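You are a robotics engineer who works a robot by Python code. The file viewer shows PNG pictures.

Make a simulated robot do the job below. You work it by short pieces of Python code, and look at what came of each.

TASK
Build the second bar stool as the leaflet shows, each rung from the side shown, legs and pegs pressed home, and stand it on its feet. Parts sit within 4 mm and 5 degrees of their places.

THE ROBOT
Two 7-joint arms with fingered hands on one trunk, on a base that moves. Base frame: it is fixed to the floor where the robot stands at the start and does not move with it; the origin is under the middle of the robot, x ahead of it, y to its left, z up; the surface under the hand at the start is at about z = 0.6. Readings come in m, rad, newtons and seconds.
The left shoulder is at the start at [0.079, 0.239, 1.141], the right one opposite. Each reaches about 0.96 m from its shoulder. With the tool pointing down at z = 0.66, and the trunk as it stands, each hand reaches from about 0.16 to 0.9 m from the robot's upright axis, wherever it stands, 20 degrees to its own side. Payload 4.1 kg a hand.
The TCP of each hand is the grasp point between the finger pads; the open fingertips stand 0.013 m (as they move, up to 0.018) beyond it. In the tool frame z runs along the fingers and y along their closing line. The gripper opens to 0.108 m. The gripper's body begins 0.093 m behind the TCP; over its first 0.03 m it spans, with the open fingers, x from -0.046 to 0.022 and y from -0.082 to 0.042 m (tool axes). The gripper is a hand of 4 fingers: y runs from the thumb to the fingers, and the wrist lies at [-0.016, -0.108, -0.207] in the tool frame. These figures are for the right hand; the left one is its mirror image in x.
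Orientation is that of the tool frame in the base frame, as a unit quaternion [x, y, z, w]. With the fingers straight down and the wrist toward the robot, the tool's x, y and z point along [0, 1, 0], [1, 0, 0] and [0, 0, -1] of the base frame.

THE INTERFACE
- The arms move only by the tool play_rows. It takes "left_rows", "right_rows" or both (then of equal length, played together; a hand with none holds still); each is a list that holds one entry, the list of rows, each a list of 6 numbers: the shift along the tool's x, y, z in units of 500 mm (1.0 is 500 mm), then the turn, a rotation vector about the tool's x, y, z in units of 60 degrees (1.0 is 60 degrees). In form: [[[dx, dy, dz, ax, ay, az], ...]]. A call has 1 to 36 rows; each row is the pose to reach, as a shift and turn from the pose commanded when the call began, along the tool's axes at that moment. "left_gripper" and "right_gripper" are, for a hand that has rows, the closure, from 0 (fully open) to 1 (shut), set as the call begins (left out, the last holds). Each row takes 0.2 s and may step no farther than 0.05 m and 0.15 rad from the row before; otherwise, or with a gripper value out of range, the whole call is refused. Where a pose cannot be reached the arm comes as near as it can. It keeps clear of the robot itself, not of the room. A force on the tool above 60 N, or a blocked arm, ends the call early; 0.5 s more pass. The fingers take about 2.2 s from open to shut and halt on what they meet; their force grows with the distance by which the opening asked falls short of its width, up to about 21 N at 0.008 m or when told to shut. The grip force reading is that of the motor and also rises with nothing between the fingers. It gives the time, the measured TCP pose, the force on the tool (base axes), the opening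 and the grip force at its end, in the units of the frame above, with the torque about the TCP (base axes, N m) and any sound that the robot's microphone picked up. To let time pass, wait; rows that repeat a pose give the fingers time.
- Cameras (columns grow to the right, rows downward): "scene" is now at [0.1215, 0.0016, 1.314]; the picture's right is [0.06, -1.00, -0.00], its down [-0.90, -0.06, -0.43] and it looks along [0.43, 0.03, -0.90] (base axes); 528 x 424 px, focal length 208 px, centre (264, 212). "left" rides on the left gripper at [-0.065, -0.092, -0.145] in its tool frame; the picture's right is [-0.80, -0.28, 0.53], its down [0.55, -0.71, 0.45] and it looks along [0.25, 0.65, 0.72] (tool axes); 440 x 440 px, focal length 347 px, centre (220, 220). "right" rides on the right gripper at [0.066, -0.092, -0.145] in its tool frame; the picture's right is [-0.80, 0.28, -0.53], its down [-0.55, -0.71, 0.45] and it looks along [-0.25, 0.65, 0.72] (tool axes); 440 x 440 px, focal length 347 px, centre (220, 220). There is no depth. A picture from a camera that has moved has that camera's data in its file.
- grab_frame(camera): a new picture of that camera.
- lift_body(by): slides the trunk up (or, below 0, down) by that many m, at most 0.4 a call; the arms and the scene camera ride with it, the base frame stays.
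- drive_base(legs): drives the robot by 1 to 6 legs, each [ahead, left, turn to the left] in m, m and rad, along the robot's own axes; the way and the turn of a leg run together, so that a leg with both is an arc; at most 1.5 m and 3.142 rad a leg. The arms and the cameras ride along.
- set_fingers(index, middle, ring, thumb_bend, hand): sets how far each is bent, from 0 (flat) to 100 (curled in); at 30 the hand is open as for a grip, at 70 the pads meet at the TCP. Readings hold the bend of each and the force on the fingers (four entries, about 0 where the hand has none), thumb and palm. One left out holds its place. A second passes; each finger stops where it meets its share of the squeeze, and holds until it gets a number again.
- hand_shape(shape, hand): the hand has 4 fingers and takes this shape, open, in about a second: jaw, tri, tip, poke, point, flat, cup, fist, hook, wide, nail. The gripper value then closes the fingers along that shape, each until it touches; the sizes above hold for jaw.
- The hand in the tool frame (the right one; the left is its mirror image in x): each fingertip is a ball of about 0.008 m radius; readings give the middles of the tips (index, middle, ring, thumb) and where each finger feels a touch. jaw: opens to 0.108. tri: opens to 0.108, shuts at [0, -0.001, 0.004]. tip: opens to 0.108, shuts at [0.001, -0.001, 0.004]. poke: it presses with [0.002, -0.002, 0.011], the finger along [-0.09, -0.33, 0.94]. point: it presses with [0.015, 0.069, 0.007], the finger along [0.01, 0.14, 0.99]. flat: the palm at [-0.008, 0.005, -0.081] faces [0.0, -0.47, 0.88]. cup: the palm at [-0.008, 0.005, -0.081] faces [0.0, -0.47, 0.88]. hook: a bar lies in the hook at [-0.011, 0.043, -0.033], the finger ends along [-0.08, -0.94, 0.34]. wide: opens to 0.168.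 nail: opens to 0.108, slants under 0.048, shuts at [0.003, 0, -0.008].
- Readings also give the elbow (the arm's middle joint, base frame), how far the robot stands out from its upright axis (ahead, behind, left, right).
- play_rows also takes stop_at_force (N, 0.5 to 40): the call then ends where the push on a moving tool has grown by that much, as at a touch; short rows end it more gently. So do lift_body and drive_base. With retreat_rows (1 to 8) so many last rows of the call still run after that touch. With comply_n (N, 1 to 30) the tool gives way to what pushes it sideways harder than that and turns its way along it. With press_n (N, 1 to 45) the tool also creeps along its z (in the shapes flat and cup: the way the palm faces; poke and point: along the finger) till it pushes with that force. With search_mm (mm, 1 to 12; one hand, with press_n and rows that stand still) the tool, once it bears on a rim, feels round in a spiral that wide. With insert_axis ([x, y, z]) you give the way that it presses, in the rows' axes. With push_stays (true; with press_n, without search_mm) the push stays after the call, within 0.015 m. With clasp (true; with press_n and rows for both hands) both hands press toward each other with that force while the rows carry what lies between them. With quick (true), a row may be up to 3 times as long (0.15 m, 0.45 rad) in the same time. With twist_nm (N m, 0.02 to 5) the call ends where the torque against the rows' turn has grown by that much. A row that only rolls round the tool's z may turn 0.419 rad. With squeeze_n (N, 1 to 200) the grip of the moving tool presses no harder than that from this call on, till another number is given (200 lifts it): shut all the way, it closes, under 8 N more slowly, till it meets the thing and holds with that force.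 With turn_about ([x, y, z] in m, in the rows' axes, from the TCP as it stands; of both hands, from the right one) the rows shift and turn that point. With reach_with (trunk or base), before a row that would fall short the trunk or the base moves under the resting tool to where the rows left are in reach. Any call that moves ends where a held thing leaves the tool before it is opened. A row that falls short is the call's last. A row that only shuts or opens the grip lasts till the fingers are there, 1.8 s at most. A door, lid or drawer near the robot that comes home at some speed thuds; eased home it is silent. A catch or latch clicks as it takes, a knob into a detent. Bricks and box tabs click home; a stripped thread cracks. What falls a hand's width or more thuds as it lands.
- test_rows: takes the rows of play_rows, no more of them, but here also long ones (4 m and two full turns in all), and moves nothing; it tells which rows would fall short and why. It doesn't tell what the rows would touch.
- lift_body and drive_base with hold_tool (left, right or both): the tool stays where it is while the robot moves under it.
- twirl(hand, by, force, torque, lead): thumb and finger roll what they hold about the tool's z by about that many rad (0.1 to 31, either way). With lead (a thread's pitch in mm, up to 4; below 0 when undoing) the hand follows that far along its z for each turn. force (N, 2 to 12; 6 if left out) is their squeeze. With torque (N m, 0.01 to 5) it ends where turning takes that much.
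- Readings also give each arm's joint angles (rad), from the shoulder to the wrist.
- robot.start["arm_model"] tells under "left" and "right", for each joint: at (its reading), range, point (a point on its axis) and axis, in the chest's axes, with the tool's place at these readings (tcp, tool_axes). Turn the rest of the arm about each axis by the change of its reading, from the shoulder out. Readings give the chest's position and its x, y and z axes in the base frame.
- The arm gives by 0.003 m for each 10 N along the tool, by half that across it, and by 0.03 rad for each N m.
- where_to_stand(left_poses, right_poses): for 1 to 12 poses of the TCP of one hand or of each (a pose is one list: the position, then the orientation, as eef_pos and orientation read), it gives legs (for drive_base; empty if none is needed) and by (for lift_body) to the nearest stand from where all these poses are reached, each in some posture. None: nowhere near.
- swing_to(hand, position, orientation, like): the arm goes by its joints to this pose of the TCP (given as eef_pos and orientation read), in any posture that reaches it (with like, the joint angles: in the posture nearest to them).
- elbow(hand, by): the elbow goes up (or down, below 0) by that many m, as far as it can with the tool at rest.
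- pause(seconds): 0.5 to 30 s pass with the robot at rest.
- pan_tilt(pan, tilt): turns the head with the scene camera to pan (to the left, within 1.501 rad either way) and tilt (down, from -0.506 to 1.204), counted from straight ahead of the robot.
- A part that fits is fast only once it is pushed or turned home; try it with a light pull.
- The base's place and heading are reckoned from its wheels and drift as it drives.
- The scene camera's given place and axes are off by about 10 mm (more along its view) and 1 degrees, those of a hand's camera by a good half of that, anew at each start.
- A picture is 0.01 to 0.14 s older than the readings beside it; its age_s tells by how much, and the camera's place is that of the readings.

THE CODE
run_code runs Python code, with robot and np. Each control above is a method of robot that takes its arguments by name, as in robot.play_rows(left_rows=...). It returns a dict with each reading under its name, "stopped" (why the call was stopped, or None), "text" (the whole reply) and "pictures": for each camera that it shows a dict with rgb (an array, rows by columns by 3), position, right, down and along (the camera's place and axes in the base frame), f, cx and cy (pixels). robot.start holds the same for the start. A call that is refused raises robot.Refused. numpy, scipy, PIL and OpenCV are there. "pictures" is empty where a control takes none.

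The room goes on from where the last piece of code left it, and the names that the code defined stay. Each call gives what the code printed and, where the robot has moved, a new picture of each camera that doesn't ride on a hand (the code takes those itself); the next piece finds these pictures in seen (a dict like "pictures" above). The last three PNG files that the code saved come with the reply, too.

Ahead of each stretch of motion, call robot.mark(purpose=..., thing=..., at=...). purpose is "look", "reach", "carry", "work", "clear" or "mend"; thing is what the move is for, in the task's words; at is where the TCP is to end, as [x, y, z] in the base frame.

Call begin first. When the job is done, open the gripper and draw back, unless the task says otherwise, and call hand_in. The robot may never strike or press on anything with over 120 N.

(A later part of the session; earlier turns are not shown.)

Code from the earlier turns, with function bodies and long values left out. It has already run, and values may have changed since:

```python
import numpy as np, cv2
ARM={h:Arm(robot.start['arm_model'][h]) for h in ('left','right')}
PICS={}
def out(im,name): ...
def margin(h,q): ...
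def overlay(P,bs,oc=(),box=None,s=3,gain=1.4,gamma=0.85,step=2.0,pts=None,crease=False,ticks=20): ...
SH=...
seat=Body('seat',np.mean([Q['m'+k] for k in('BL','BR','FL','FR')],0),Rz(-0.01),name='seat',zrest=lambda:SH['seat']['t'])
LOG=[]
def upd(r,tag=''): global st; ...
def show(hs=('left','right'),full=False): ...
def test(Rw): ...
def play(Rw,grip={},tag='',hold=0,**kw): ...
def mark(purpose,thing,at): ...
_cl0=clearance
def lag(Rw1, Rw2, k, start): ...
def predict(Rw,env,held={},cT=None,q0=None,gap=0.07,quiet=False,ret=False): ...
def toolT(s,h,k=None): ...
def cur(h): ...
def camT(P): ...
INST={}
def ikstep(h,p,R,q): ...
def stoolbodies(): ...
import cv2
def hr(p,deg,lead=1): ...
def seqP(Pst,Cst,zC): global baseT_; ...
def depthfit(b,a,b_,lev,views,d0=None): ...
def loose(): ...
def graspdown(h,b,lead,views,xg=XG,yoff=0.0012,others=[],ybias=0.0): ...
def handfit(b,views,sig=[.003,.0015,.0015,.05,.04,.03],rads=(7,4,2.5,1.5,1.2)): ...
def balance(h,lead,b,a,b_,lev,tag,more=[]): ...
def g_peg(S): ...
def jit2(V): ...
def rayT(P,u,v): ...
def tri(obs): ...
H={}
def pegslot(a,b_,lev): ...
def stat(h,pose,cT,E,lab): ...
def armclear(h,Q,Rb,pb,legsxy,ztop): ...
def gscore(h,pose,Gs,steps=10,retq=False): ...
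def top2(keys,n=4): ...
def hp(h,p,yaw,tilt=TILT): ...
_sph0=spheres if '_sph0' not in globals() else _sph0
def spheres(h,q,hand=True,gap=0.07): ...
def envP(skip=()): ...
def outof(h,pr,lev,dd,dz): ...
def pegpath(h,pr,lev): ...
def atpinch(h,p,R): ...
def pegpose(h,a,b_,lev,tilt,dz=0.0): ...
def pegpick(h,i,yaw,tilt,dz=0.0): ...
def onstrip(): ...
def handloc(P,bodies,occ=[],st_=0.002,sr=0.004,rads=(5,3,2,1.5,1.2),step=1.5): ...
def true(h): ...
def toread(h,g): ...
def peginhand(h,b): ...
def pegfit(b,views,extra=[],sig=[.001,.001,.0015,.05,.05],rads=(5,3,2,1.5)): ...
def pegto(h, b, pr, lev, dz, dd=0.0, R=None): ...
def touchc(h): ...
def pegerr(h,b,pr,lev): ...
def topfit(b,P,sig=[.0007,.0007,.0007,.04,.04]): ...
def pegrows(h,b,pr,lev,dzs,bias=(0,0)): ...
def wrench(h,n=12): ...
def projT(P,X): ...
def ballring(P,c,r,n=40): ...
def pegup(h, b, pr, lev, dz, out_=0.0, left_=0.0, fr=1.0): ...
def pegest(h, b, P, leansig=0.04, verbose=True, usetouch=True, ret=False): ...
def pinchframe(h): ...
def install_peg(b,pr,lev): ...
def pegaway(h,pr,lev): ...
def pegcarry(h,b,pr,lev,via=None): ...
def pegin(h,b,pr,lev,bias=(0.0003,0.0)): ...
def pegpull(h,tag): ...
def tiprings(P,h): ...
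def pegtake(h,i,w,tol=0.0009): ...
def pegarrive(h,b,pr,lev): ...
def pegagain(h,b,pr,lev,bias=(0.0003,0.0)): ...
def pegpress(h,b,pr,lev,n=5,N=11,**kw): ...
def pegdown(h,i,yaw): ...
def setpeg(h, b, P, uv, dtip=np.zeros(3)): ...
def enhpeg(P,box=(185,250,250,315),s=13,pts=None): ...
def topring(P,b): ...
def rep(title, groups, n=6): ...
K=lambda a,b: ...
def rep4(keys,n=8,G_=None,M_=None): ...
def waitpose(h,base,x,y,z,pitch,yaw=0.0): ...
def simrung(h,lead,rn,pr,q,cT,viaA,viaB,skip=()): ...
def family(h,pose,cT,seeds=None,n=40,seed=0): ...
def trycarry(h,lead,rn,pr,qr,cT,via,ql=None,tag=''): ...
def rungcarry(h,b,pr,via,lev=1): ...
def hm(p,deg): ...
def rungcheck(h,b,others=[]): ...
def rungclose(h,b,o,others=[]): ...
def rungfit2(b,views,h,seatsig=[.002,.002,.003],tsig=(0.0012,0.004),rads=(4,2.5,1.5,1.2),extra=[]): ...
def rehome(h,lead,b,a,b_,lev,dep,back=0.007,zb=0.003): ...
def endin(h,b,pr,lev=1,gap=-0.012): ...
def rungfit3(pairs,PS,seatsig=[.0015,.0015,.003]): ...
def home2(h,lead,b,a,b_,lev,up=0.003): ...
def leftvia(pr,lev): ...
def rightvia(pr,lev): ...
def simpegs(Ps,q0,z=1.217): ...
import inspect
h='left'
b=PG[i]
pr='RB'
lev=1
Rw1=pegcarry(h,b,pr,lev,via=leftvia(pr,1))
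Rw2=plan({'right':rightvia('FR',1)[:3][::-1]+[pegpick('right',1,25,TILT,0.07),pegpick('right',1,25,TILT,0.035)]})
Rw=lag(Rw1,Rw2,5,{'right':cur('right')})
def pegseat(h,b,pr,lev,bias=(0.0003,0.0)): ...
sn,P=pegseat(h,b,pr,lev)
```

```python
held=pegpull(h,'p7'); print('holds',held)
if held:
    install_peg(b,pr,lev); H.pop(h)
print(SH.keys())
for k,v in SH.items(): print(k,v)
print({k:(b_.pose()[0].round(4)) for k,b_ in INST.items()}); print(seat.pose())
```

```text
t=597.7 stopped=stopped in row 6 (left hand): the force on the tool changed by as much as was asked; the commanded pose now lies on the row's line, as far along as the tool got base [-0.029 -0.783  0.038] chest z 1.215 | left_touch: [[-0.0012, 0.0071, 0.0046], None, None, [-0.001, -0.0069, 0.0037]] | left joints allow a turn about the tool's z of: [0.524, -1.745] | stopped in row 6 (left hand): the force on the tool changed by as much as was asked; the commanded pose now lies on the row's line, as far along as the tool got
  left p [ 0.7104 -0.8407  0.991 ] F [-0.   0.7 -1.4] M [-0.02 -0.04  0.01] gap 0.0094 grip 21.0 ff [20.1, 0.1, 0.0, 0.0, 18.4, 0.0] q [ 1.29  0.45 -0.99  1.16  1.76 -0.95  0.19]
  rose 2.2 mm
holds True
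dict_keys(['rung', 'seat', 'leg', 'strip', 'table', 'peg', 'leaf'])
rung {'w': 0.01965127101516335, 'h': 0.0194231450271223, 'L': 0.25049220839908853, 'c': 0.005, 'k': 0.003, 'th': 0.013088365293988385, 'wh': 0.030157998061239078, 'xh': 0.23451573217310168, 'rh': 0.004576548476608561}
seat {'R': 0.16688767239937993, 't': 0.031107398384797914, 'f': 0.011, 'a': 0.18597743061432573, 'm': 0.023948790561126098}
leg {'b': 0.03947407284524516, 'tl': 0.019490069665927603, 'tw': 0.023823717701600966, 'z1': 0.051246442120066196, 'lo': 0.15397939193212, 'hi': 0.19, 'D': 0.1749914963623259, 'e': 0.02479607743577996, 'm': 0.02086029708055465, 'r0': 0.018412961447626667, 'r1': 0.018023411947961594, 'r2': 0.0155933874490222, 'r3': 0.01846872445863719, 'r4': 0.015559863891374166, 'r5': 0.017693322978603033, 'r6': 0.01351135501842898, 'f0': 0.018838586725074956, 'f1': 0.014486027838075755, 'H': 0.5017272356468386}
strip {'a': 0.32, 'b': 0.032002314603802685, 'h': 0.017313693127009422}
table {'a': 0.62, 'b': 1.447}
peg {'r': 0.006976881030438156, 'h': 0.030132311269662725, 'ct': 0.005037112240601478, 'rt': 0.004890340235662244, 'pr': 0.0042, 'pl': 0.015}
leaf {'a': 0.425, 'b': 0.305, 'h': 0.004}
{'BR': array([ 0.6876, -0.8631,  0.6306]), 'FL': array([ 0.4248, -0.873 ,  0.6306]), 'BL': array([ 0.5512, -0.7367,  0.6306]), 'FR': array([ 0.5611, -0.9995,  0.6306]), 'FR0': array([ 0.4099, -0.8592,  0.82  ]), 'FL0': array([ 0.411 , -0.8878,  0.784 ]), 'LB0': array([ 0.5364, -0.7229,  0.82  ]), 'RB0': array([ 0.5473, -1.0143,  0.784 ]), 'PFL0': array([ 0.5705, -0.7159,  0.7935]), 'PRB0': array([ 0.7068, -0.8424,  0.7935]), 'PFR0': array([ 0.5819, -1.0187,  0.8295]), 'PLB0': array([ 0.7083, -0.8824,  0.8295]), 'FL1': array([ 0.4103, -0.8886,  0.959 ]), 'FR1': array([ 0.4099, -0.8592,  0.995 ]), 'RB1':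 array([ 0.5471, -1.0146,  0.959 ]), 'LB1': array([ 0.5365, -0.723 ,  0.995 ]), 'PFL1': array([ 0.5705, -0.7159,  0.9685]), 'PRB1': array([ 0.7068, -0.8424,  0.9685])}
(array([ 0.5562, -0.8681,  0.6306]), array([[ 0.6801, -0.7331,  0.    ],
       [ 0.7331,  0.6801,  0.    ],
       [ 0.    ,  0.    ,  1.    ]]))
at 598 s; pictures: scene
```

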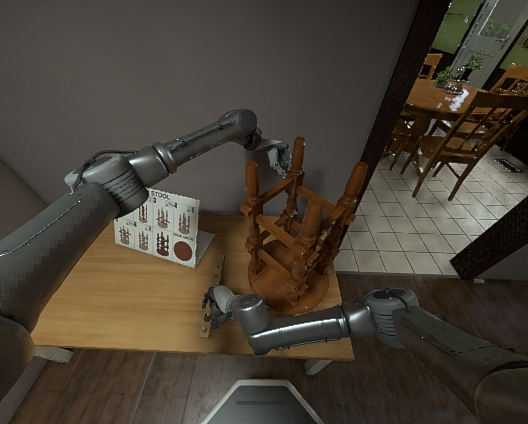

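```python
am=robot.start['arm_model']
m=am['right']; print(m.keys()); print('range',m['range'])
TA=np.array(m['tool_axes']); tcp=np.array(m['tcp'])
for j in range(3,7): print(j,'axis tool',(TA@np.array(m['axis'][j])).round(3),'pt',(TA@(np.array(m['point'][j])-tcp)).round(3))
print(ARM['left'].lim.T, ARM['right'].lim.T)
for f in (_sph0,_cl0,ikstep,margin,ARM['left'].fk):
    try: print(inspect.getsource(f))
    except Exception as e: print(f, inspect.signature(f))
# pictures in which the other hand shows
res=[]
for k,P_ in PICS.items():
    try:
        s_=P_['state']; C=camT(P_); cam=P_.get('cam',None)
        for hh in ('left','right'):
            tp,tR=toolT(s_,hh,P_['station']); c=tp+tR@np.array([0,0,-0.05]); uv,dep=projT(P_,c[None]); 
            Hh,Ww=P_['rgbf'].shape[:2]
            if dep[0]>0.19 and 20<uv[0,0]<Ww-20 and 20<uv[0,1]<Hh-20:
                vd=tR.T@(np.array(C['position'])-c); vd/=np.linalg.norm(vd); res.append((C['f']/dep[0],k,hh,uv[0].round(),vd.round(2),s_[hh+'_finger_gap']))
    except Exception as e: pass
res.sort(key=lambda x:-x[0])
for r_ in res[:60]: print(r_)
```

```text
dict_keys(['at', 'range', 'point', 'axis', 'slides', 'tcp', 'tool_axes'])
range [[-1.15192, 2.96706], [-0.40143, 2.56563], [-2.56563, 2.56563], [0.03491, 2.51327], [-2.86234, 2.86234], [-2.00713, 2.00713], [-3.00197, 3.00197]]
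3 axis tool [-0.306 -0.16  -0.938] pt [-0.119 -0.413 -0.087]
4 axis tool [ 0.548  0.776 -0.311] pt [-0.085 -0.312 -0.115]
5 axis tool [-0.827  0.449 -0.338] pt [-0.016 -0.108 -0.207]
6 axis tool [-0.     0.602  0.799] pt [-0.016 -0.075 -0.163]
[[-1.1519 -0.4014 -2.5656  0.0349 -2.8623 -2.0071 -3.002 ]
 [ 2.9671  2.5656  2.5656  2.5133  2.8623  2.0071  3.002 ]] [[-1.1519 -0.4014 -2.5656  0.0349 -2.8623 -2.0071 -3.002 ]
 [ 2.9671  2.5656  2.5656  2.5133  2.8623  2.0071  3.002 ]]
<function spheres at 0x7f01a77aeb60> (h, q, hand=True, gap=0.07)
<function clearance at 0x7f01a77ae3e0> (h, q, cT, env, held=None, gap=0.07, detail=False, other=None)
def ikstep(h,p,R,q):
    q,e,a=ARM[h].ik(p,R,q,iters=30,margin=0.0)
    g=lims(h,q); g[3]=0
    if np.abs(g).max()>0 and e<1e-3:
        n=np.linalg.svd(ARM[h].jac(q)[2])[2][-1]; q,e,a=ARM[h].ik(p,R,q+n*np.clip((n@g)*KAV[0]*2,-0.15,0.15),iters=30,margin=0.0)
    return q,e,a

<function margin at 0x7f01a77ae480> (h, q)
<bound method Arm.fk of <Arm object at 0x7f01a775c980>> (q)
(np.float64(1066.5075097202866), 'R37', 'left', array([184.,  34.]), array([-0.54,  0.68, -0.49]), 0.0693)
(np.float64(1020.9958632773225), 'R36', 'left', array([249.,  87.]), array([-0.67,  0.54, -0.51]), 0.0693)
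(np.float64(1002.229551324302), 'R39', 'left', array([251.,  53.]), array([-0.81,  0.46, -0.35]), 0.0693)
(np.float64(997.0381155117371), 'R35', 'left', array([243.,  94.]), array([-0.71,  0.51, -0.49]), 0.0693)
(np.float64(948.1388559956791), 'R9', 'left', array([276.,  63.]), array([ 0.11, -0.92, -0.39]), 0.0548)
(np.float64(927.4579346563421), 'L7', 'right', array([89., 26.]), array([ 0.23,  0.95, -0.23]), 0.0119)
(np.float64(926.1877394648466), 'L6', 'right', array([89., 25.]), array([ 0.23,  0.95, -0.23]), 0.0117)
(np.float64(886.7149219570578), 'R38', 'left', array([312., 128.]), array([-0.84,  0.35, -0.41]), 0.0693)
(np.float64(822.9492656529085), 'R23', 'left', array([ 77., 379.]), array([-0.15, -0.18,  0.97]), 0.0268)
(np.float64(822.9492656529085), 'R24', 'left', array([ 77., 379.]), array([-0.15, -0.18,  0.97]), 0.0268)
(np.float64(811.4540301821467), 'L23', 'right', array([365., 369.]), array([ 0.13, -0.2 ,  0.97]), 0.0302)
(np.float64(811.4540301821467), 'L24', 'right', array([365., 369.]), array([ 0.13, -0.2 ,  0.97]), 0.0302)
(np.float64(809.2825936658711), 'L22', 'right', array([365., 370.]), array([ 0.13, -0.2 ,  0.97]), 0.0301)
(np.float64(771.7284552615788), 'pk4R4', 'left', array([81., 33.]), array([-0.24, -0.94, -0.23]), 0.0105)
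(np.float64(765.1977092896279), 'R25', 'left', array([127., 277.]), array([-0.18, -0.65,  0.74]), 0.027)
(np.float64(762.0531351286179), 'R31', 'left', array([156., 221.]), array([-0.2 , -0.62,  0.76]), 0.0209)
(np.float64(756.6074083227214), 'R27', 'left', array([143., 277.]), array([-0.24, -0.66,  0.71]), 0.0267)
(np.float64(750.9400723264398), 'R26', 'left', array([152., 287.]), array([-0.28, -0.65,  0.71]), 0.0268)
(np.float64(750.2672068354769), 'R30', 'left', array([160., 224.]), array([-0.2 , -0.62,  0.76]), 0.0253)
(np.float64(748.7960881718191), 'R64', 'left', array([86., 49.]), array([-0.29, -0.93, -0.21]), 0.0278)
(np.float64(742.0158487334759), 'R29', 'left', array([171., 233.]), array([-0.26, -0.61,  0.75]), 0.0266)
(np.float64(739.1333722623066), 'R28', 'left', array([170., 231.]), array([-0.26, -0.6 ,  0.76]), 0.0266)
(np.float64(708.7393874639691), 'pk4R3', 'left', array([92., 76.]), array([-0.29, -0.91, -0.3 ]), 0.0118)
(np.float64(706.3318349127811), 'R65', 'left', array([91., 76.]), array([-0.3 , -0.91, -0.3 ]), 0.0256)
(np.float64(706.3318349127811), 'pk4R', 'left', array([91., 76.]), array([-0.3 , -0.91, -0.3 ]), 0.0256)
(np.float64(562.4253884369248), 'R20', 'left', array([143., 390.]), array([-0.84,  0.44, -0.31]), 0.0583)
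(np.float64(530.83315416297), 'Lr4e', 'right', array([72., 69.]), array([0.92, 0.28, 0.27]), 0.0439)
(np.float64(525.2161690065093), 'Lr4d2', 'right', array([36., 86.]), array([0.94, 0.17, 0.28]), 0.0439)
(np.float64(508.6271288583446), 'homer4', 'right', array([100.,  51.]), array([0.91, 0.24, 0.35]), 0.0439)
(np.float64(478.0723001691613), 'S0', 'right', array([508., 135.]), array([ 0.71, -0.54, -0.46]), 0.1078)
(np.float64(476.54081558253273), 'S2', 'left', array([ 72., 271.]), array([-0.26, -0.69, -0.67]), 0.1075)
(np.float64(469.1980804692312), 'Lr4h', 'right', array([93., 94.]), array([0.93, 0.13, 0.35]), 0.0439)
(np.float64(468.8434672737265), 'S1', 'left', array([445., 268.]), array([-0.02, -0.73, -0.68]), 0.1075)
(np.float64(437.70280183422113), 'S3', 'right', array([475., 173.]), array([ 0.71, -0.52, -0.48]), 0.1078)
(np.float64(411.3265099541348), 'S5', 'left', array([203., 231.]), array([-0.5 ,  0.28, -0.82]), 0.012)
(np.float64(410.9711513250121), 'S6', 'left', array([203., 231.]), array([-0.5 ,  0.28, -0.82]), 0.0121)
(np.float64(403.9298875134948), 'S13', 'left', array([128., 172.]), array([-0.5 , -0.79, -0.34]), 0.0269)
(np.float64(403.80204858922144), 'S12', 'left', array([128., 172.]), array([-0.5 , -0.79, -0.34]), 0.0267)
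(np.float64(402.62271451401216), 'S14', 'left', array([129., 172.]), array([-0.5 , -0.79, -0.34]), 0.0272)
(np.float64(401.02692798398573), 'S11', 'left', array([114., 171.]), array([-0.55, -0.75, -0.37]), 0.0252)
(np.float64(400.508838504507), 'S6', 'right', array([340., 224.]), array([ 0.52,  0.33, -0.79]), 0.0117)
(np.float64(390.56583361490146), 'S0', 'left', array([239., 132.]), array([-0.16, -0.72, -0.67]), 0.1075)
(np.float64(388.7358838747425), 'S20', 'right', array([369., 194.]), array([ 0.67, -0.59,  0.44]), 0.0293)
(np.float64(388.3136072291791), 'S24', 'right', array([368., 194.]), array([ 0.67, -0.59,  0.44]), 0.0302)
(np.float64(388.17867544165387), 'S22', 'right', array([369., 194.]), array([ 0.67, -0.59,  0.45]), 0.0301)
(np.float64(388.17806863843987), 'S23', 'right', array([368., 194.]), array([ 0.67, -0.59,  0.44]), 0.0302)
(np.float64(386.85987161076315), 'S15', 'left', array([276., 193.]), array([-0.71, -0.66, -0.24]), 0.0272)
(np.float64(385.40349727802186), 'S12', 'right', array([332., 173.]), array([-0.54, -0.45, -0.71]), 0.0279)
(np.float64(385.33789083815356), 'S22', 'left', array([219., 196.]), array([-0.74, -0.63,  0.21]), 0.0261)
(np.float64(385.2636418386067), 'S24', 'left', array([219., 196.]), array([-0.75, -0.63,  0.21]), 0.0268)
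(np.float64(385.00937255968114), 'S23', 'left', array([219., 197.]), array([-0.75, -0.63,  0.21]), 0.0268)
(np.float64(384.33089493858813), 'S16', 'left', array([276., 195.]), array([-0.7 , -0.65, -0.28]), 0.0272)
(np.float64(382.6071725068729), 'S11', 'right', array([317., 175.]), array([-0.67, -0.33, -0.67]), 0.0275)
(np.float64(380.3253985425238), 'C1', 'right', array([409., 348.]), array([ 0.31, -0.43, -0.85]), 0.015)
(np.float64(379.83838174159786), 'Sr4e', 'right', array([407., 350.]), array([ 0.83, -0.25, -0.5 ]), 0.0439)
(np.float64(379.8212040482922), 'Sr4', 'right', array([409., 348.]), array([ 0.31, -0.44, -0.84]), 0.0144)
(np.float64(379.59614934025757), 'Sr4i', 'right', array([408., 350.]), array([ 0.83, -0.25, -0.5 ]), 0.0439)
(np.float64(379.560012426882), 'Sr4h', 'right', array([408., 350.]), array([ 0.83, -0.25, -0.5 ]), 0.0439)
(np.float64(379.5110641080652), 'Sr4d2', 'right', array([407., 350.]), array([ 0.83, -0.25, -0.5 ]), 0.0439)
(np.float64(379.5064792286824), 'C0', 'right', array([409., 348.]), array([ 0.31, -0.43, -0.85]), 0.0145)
at 598 s; pictures: none, as the robot has not moved
```

```python
from PIL import Image, ImageDraw
def handview(k,hh,half=0.11,size=600,gain=1.5,marks=True):
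    P_=PICS[k]; tp,tR=toolT(P_['state'],hh,P_['station']); c=tp+tR@np.array([0,0,-0.06]); uv,dep=projT(P_,c[None]); f=camT(P_)['f']; r=half*f/dep[0]
    x0,y0=uv[0]-r; s=size/(2*r); im=np.clip(P_['rgbf'].astype(float)*gain,0,255).astype(np.uint8)
    M=np.array([[s,0,-(x0-0.5)*s-0.5],[0,s,-(y0-0.5)*s-0.5]]); im=cv2.warpAffine(im,M,(size,size),flags=cv2.INTER_CUBIC); I=Image.fromarray(im); d=ImageDraw.Draw(I)
    sg=1 if hh=='right' else -1
    def pt(X): u,_=projT(P_,(tp+tR@(np.array(X)*[sg,1,1]))[None]); return tuple((u[0]-[x0,y0])*s)
    if marks:
        for X,col in (([0,0,0],'red'),([-0.008,0.005,-0.081],'yellow'),([0.009,0.034,-0.073],'cyan'),([-0.028,0.034,-0.073],'magenta')):
            u=pt(X); d.ellipse([u[0]-3,u[1]-3,u[0]+3,u[1]+3],fill=col)
        d.line([pt([0,0,0]),pt([0,0.02,0])],fill='lime'); d.line([pt([0,0,0]),pt([0.02,0,0])],fill='red'); d.line([pt([0,0,0]),pt([0,0,0.02])],fill='blue')
    d.text((5,5),k+' '+hh,fill='yellow'); return np.array(I)
ims=[handview(k,hh) for k,hh in (('R39','left'),('R38','left'),('R20','left'),('R23','left'),('L23','right'),('Lr4h','right'))]
Image.fromarray(np.vstack([np.hstack(ims[:3]),np.hstack(ims[3:])])).save('a.png')
```

```text
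at 598 s; pictures: a.png
```

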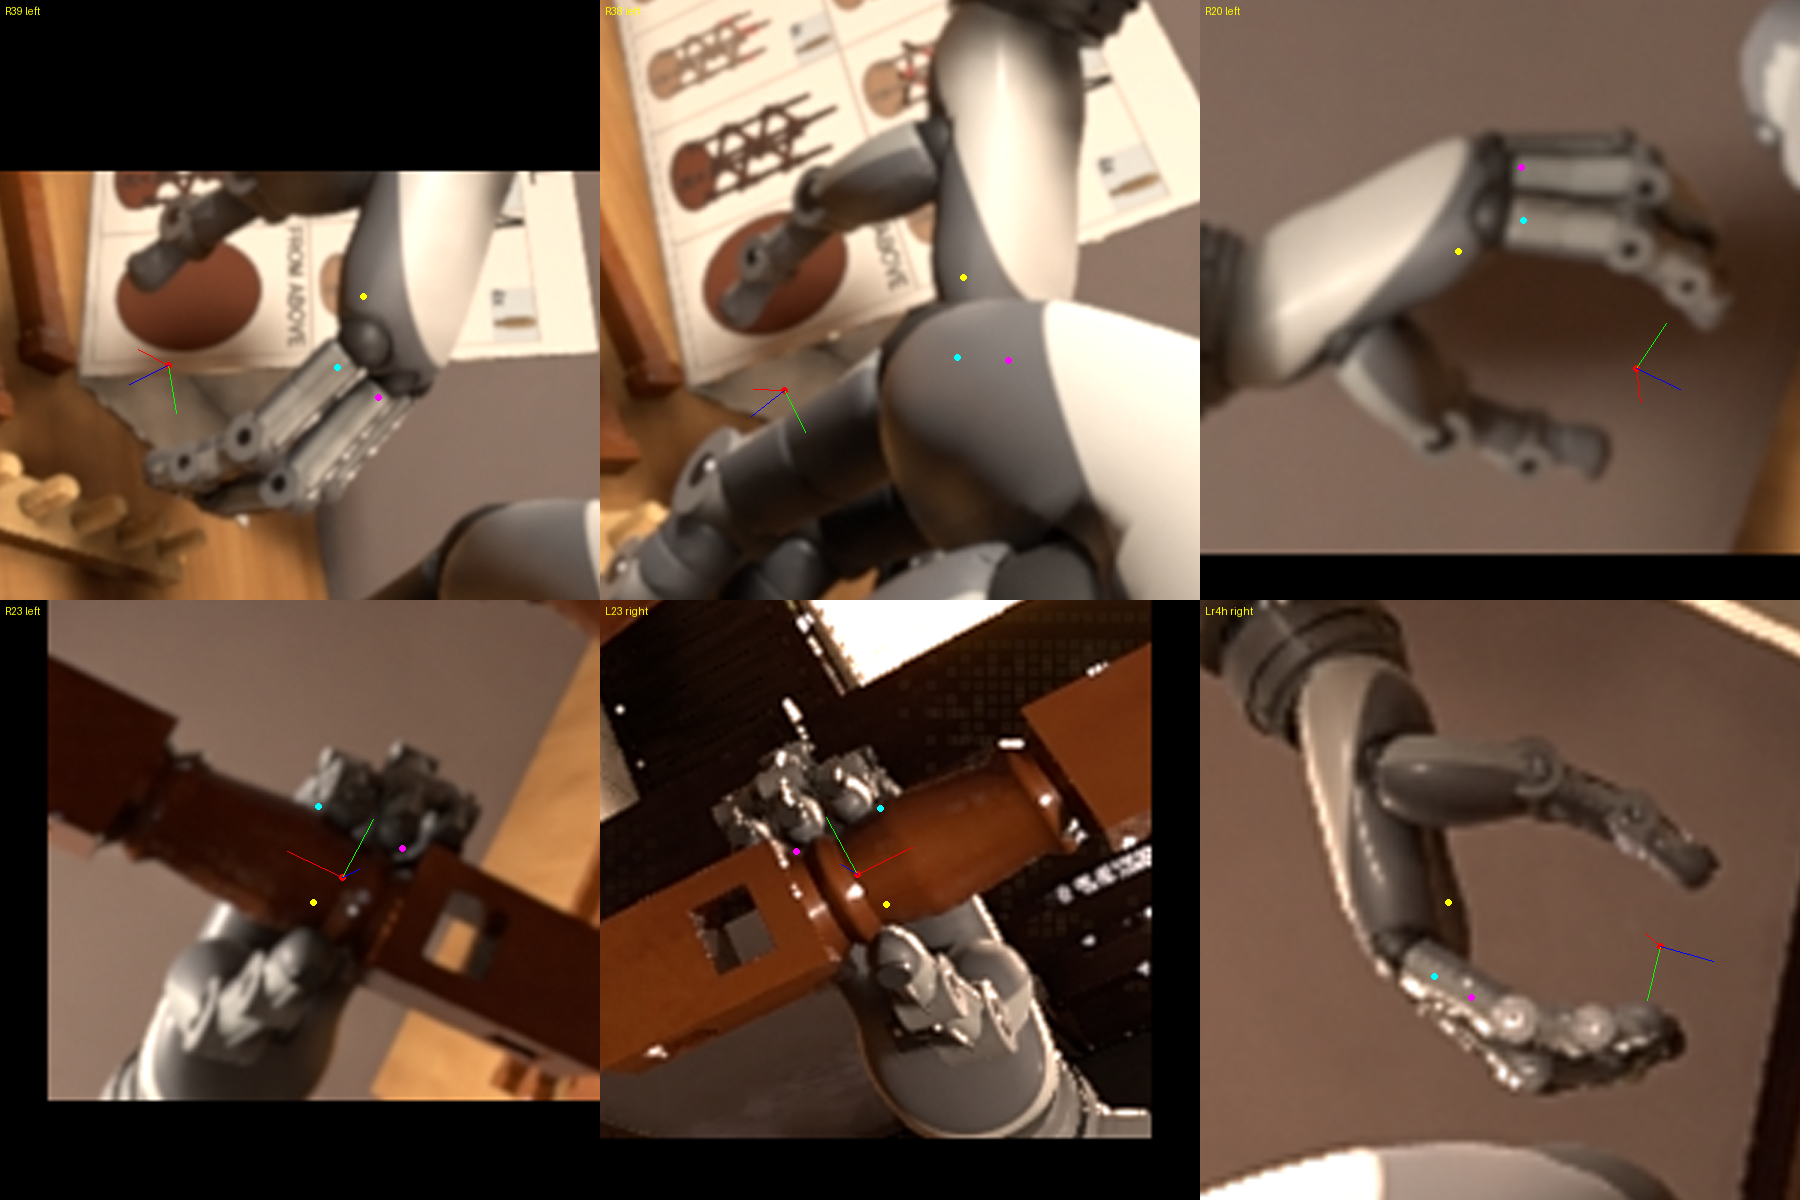

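```python
def planeview(k,hh,x=0.009,s=5000,gain=1.6,yr=(-0.09,0.09),zr_=(-0.17,0.02)):
    P_=PICS[k]; tp,tR=toolT(P_['state'],hh,P_['station']); sg=1 if hh=='right' else -1
    ys=np.arange(yr[0],yr[1],1/s); zs=np.arange(zr_[1],zr_[0],-1/s); Y,Z=np.meshgrid(ys,zs); X=np.stack([np.full(Y.shape,sg*x),Y,Z],-1).reshape(-1,3)
    uv,_=projT(P_,tp+X@tR.T); uv=uv.reshape(*Y.shape,2).astype(np.float32)-0.5
    im=cv2.remap(np.clip(P_['rgbf'].astype(float)*gain,0,255).astype(np.uint8),uv[...,0],uv[...,1],cv2.INTER_CUBIC); I=Image.fromarray(im); d=ImageDraw.Draw(I)
    for y in np.arange(-0.08,0.081,0.02):
        for z in np.arange(-0.16,0.011,0.02):
            u=((y-yr[0])*s,(zr_[1]-z)*s); d.line([u[0]-4,u[1],u[0]+4,u[1]],fill='lime'); d.line([u[0],u[1]-4,u[0],u[1]+4],fill='lime')
        d.text(((y-yr[0])*s,2),'%d'%round(y*1000),fill='yellow')
    for z in np.arange(-0.16,0.011,0.02): d.text((2,(zr_[1]-z)*s),'%d'%round(z*1000),fill='yellow')
    for t in P_['state'][hh+'_fingertips']:
        u=((t[1]-yr[0])*s,(zr_[1]-t[2])*s); d.ellipse([u[0]-40,u[1]-40,u[0]+40,u[1]+40],outline='cyan')
    u=((0.005-yr[0])*s,(zr_[1]+0.081)*s); d.ellipse([u[0]-4,u[1]-4,u[0]+4,u[1]+4],fill='yellow')
    return np.array(I)
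Image.fromarray(np.hstack([planeview('Lr4h','right'),planeview('R20','left')])).save('a.png')
Image.fromarray(np.hstack([planeview('R39','left'),planeview('R38','left')])).save('b.png')
```

```text
at 598 s; pictures: a.png, b.png
```

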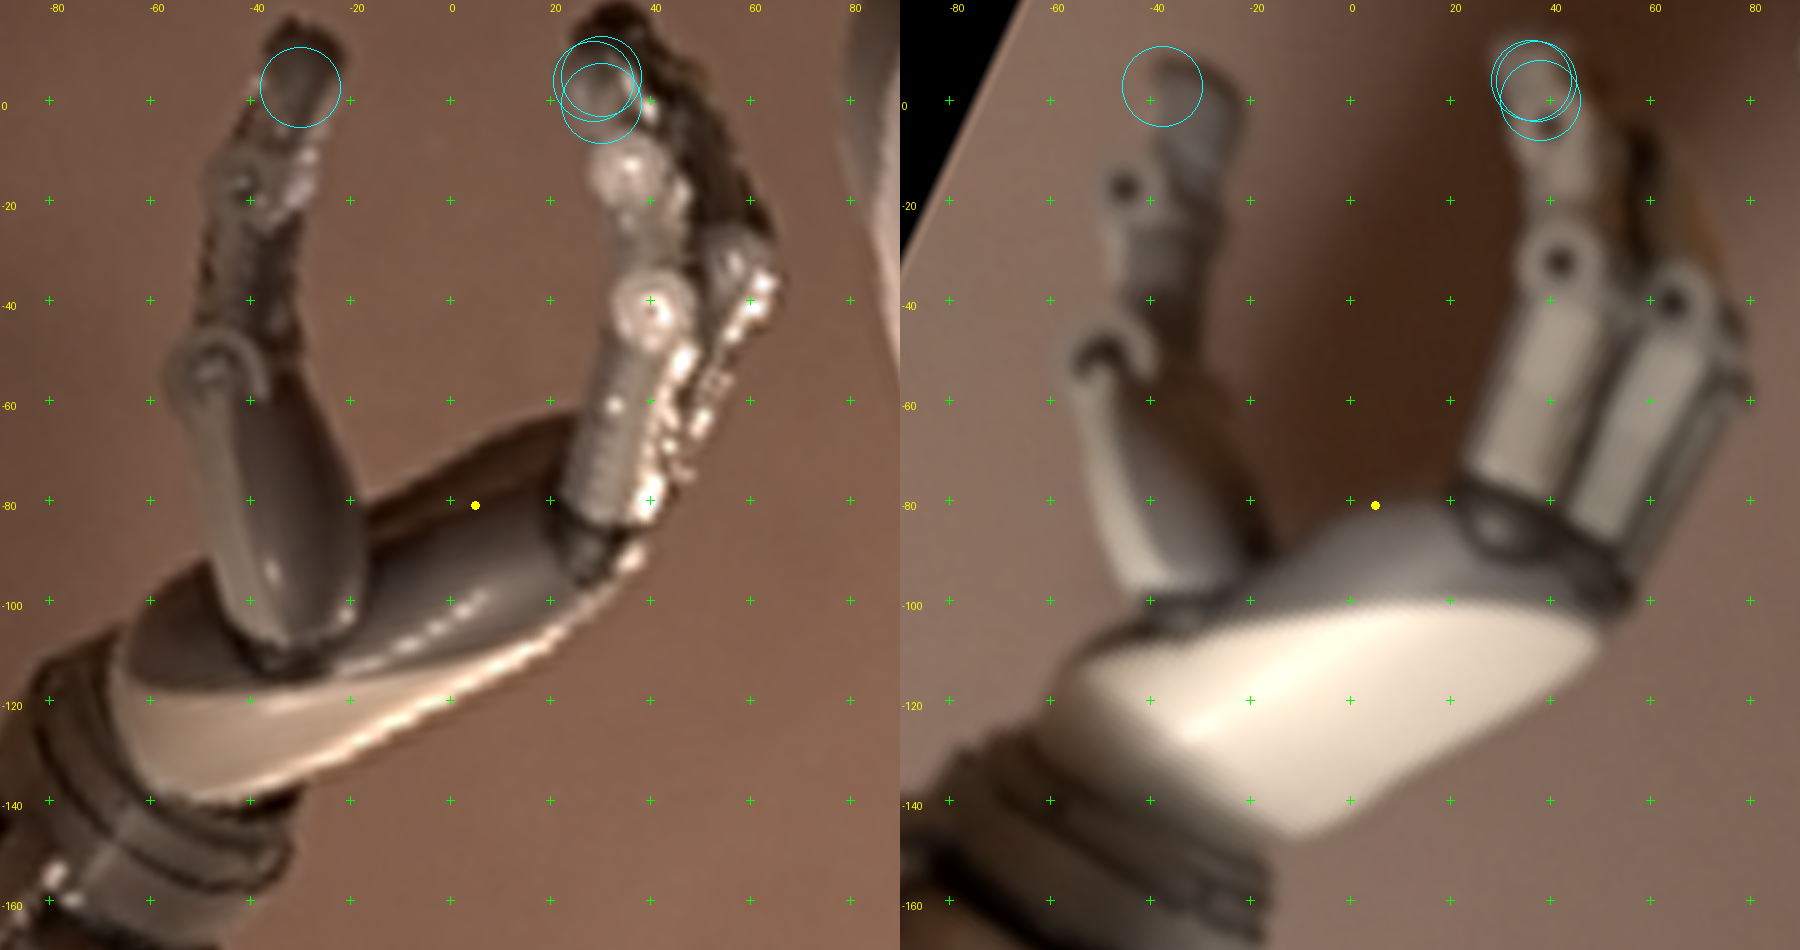

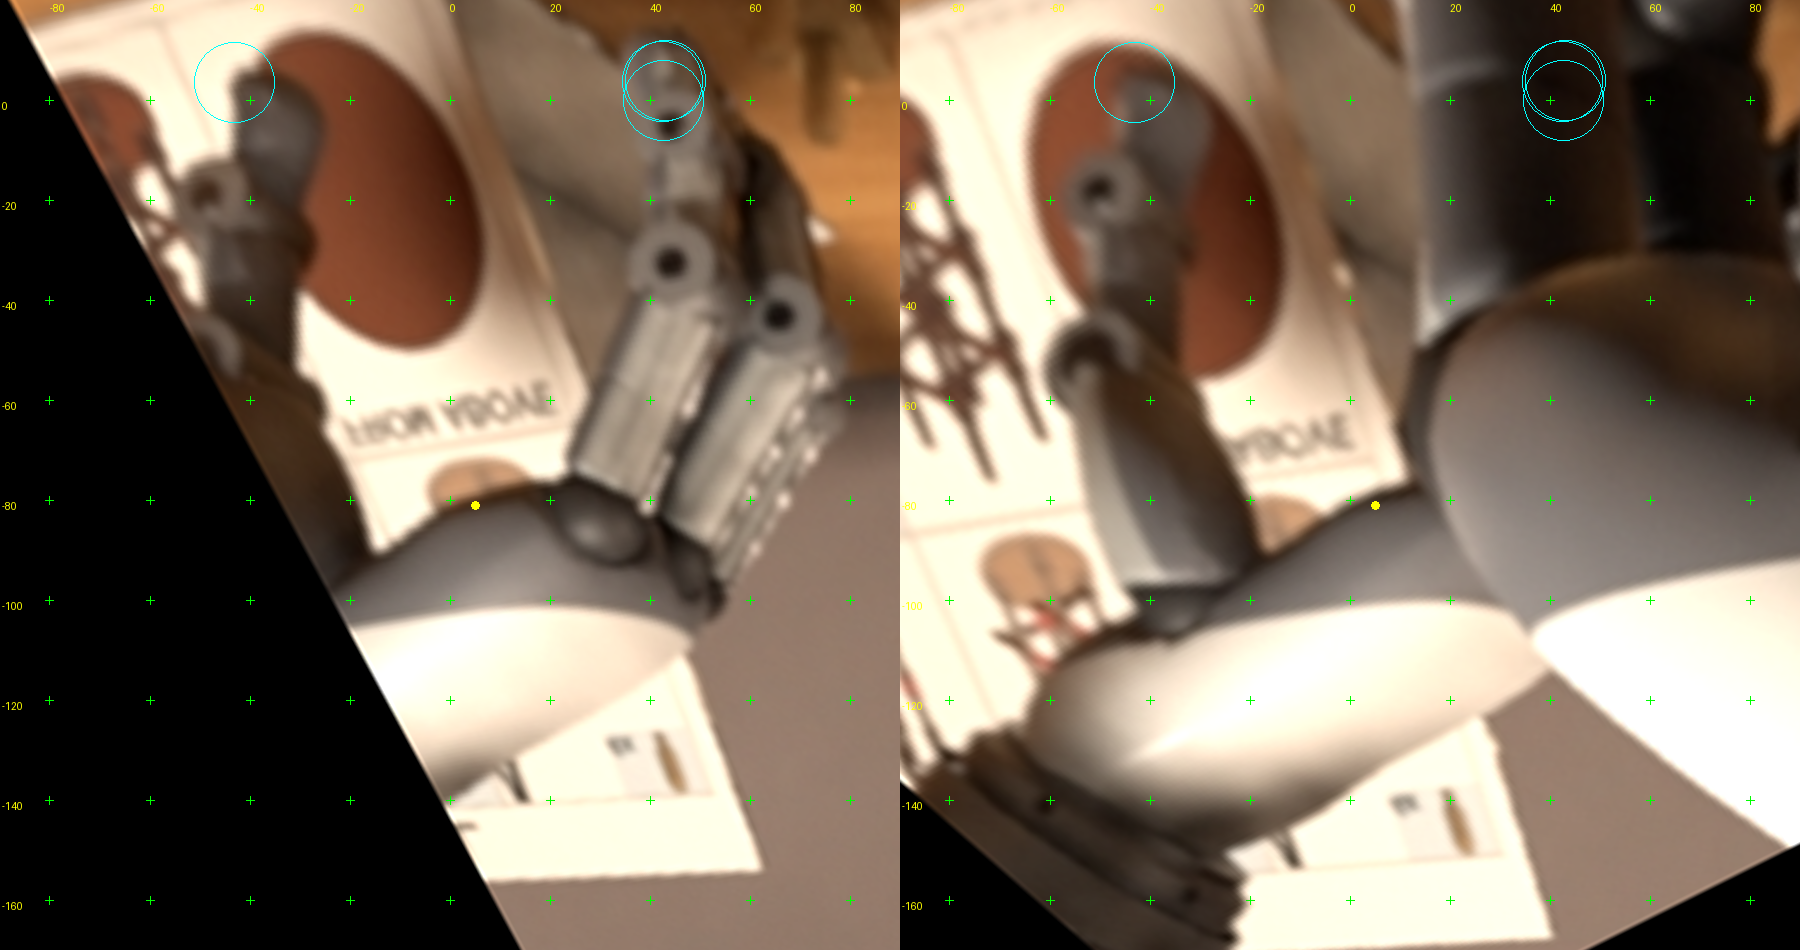

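```python
import re
src=[n for n in globals() if 'leg' in n.lower() and callable(globals()[n])]; print(src)
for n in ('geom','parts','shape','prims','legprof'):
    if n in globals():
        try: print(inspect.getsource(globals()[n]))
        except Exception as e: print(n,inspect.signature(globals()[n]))
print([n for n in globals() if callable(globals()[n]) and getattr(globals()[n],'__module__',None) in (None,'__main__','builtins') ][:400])
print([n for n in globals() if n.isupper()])
```

```text
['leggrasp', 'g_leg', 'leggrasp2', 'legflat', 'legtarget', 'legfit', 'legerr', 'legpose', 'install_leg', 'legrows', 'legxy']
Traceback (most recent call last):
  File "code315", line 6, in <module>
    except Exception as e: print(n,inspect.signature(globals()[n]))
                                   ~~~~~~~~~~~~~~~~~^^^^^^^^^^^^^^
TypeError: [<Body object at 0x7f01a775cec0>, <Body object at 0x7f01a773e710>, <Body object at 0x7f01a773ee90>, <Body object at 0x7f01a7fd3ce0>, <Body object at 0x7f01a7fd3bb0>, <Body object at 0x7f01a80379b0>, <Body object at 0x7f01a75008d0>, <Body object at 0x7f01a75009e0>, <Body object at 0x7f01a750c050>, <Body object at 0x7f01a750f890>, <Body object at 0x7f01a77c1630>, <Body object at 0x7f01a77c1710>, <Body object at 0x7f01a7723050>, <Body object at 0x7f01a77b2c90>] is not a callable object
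at 598 s; pictures: none, as the robot has not moved
```

```python
import types
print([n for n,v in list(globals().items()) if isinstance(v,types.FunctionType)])
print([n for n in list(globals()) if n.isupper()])
b_=INST['BL']; print([a for a in dir(b_) if not a.startswith('__')])
```

```text
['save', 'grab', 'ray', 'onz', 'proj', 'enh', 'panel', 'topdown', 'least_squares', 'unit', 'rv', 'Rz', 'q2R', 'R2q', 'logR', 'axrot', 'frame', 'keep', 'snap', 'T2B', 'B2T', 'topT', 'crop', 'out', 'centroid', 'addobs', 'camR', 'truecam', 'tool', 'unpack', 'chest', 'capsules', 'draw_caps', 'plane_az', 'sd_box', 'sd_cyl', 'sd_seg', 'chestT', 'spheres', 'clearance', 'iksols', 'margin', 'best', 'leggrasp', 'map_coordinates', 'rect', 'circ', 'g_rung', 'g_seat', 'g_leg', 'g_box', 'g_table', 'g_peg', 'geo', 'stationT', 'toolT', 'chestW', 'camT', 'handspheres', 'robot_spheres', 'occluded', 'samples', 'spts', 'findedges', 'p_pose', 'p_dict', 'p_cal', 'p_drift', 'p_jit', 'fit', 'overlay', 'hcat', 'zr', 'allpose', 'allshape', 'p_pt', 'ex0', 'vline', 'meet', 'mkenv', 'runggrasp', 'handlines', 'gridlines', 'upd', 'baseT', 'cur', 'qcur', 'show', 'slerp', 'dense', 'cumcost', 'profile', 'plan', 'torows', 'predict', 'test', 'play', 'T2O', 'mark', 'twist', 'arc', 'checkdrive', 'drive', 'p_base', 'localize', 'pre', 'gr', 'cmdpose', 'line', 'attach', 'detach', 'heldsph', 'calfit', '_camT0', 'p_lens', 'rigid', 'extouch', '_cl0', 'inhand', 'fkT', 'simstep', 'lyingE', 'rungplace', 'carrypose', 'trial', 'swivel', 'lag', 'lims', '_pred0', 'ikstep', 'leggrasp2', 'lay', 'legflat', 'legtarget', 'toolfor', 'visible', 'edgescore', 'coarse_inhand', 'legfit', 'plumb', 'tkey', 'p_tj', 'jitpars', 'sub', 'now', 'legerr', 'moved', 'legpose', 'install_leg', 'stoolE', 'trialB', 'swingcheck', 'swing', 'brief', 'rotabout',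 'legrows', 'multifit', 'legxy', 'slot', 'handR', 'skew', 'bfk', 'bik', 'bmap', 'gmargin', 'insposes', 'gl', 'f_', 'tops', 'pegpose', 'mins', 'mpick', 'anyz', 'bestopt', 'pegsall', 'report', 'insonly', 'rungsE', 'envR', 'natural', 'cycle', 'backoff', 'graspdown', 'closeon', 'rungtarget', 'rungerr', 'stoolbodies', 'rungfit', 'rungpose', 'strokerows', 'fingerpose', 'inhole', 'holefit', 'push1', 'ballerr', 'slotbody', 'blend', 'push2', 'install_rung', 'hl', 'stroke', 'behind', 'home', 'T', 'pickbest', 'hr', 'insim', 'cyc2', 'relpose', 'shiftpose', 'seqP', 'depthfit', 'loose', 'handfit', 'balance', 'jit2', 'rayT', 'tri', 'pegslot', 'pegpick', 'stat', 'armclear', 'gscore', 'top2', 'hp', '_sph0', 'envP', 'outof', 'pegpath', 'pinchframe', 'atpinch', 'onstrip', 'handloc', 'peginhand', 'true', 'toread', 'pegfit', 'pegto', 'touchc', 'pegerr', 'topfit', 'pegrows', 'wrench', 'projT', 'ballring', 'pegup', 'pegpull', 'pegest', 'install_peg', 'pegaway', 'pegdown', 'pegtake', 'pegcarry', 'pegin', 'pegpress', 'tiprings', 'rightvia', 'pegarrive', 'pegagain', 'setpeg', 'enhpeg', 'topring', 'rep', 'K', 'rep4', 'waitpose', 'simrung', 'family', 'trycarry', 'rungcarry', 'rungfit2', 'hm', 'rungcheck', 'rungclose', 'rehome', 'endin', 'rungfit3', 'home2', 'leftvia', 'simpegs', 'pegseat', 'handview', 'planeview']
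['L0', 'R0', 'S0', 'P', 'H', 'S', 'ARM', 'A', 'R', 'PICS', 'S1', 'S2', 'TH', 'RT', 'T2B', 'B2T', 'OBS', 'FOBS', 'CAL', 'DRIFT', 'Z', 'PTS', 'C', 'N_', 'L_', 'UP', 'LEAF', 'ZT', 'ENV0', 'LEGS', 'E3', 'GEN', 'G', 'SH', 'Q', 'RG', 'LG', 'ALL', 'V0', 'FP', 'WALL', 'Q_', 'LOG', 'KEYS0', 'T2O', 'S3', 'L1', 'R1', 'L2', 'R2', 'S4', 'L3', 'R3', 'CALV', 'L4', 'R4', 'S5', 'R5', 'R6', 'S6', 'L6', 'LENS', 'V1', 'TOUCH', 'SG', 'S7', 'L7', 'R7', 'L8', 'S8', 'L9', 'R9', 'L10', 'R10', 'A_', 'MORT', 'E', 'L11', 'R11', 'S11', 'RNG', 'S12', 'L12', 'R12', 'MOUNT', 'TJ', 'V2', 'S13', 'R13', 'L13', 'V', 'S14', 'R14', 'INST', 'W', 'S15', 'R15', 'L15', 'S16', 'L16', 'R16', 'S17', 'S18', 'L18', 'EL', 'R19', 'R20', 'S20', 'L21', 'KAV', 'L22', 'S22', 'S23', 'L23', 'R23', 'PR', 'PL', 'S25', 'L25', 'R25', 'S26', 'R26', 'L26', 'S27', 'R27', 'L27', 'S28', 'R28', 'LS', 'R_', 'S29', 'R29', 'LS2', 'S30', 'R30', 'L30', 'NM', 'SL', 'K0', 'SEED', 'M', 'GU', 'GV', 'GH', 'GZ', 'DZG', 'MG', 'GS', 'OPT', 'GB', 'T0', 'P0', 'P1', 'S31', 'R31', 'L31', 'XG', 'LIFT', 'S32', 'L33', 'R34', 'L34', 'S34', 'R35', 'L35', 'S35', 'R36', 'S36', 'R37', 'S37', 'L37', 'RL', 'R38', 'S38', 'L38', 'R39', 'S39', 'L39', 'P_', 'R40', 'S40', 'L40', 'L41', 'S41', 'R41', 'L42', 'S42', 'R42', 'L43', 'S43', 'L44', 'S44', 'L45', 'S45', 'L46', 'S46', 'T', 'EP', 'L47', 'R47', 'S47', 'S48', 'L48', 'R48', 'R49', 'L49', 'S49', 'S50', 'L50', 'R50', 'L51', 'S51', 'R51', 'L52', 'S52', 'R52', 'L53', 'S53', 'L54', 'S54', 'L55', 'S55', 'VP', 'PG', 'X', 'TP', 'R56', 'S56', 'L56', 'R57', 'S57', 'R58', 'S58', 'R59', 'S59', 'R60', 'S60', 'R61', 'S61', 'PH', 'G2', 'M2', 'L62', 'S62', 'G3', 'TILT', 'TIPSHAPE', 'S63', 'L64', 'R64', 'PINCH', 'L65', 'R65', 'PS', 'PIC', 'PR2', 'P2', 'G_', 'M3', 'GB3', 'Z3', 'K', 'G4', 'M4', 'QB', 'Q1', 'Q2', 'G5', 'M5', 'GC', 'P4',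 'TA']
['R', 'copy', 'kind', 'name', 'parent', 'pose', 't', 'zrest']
at 598 s; pictures: none, as the robot has not moved
```

```python
S_=SH['leg']; lo,hi,D_,e_=S_['lo'],S_['hi'],S_['D'],S_['e']
ss=np.arange(0,S_['H'],0.0005)+0.00025; area=np.zeros_like(ss)
prof=((0,0.019),(0.062,0.0157),(0.117,0.018),(0.173,S_['r2']),(0.40,S_['r3']),(0.81,S_['r4']),(0.877,0.0178),(0.944,0.0153),(1,0.019))
area[ss<S_['z1']]=S_['b']**2
for d in (0,D_):
    area[(ss>lo-e_+d)&(ss<hi+e_+d)]=S_['b']**2
    for c in (lo,hi): area[np.abs(ss-c-d)<S_['m']/2]-=S_['m']*S_['b']
for z0,z1 in ((S_['z1'],lo-e_),(hi+e_,lo-e_+D_)):
    k=(ss>=z0)&(ss<=z1); area[k]=np.pi*np.interp((ss[k]-z0)/(z1-z0),[p[0] for p in prof],[p[1] for p in prof])**2
z0=hi+e_+D_; k=ss>z0; area[k]=np.pi*np.interp(ss[k],[z0,z0+0.012,S_['H']],[S_['r6'],S_['f0'],S_['f1']])**2
Vl=area.sum()*0.0005; Ml=(area*ss).sum()*0.0005; Vt=S_['tw']**2*S_['tl']
Vs=np.pi*0.1669**2*0.0311-2*(1-np.pi/4)*0.011**2*2*np.pi*0.164
Vr=0.0196*0.0194*0.25+0.013*0.030*0.0194
print('leg vol',Vl+Vt,'leg com',(Ml-Vt*0.01)/(Vl+Vt),'seat',Vs,'rung',Vr)
Vtot=Vs+4*Vl+8*Vr+8*5e-6; print('total',Vtot,'com s',(Vs*-0.01555+4*Ml+8*Vr*0.259+8*5e-6*0.28)/Vtot)
for tag,k,s_ in LOG:
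    row=[]
    for hh in ('left','right'):
        if s_.get(hh+'_gripper_force',0)>8 and s_[hh+'_finger_gap']>0.0135: row.append('%s F %s mean %s'%(hh,np.round(s_[hh+'_ft_force'],1),s_.get(hh+'_mean force')))
    if row and s_['time']<260: print('%.0f'%s_['time'],tag,row)
```

```text
leg vol 0.0005384700444675829 leg com 0.23018961172396207 seat 0.0026680768410927333 rung 0.000102626
total 0.005638717140623245 com s 0.12034577738604409
29  ['right F [-0.2 -0.7  0.1] mean [0.36, 0.27, 0.41]']
58  ['left F [ 0.  -0.8 -0.1] mean None']
61  ['left F [0.3 0.4 0.3] mean [0.05, -0.05, -0.04]', 'right F [ 0.1 -0.6 -0.2] mean [-0.03, -0.05, 0.0]']
67  ['left F [-0.9  0.  -3.3] mean [-0.21, -0.01, -3.15]', 'right F [-0.6 -0.1 -3.3] mean [-0.25, -0.31, -3.25]']
68  ['left F [ 0.9  0.7 -3.3] mean None', 'right F [-0.9 -0.1 -3.1] mean None']
72 drive ['left F [ 0.5  0.1 -3.4] mean None', 'right F [ 0.   0.9 -3. ] mean None']
75  ['left F [-0.3 -0.5 -3.3] mean None', 'right F [-0.1  0.5 -2.8] mean None']
78  ['left F [-0.2 -0.1 -3.4] mean None', 'right F [ 0.3  0.2 -1.2] mean None']
80  ['left F [ 0.1 -0.1 -3.7] mean None', 'right F [ 3.1 -5.  13.3] mean None']
81  ['left F [ 0.2 -0.6 -3.7] mean [-0.33, -0.3, -2.97]', 'right F [ 6.5 -4.2  0. ] mean [5.61, -4.13, 1.12]']
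82  ['left F [-0.2  0.5 -3.3] mean [0.09, -0.02, -3.33]', 'right F [ 3.3 -1.2 -8.7] mean [2.3, -2.17, -7.65]']
90  ['left F [-0.2 -0.8 -4.4] mean None']
92  ['left F [-0.2  0.3 -3.4] mean None']
95  ['left F [ 0.5 -3.8 12.6] mean None']
96  ['left F [ -0.2  -2.1 -10. ] mean [-0.83, -0.88, -8.65]']
111  ['right F [ 0.8 -0.8 -0.2] mean [0.1, 0.13, 0.0]']
117  ['right F [-0.1 -0.1 -3.3] mean None']
118 swing ['right F [-0.7  0.3 -3.3] mean None']
120  ['right F [ 0.   0.3 -3.2] mean None']
122  ['left F [-0.2  0.5  1.3] mean [-0.21, 0.11, 0.08]', 'right F [ 0.  -1.3 -4.2] mean [0.12, -0.12, -3.38]']
127  ['left F [-0.6 -0.8 -2.5] mean None', 'right F [-0.7 -0.3 -3.1] mean None']
132 drive ['left F [-0.5  0.7 -2.6] mean None', 'right F [ 0.   0.3 -4.1] mean None']
136 legs over BL, FR ['left F [ 0.5  0.  -2.3] mean None', 'right F [-0.9  0.  -3.4] mean None']
139 press BL ['left F [-2.2 -1.9 12.3] mean None', 'right F [ 1.   0.2 -3. ] mean None']
141 press FR ['left F [-4.  -1.4  3.9] mean None', 'right F [ 0.6 -0.7  1.6] mean None']
142 square FR ['left F [-2.2 -1.1  2.2] mean None', 'right F [ 0.3 -0.1 -2.6] mean None']
144 plumb FR ['left F [-3.9 -1.1  2.8] mean None', 'right F [-0.8 -0.4 -3.8] mean None']
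147 press FR 2 ['left F [-1.9 -1.3  1.9] mean None', 'right F [-1.6  0.3 -0.6] mean None']
148 pull BL FR ['left F [-1.4 -1.1 -8.8] mean None', 'right F [-2.3 -0.6 -6.8] mean None']
152 turn seat ['left F [ 7.8 -5.7 -3. ] mean None', 'right F [ -5.6   6.6 -11.3] mean None']
194 grip r5 ['left F [-0.5 -0.6  0.6] mean [-0.19, 0.04, -0.01]']
227 grip r8 ['left F [-0.8  0.3 -0.1] mean [0.05, 0.01, 0.02]']
230 lift r8, to r1 ['left F [0.  0.1 0.1] mean None']
232 down r1 ['left F [-0.8 -0.6 -1.1] mean None']
234 grip r1 ['left F [ 0.4 -1.1 -0.4] mean [-0.13, -0.01, -0.57]']
239 lift ['left F [ 0.8 -0.8 -0.2] mean None']
242 drive ['left F [-0.5  0.1 -1.5] mean None']
244 carry r8 ['left F [ 0.6 -0.5  0.3] mean None']
249 stroke r8 ['left F [-0.6 -0.2 -2.6] mean None']
253 behind head ['right F [-0.5  0.1 -1.3] mean None']
258 push1 r8 ['right F [-0.6  0.3 -0.4] mean None']
at 598 s; pictures: none, as the robot has not moved
```

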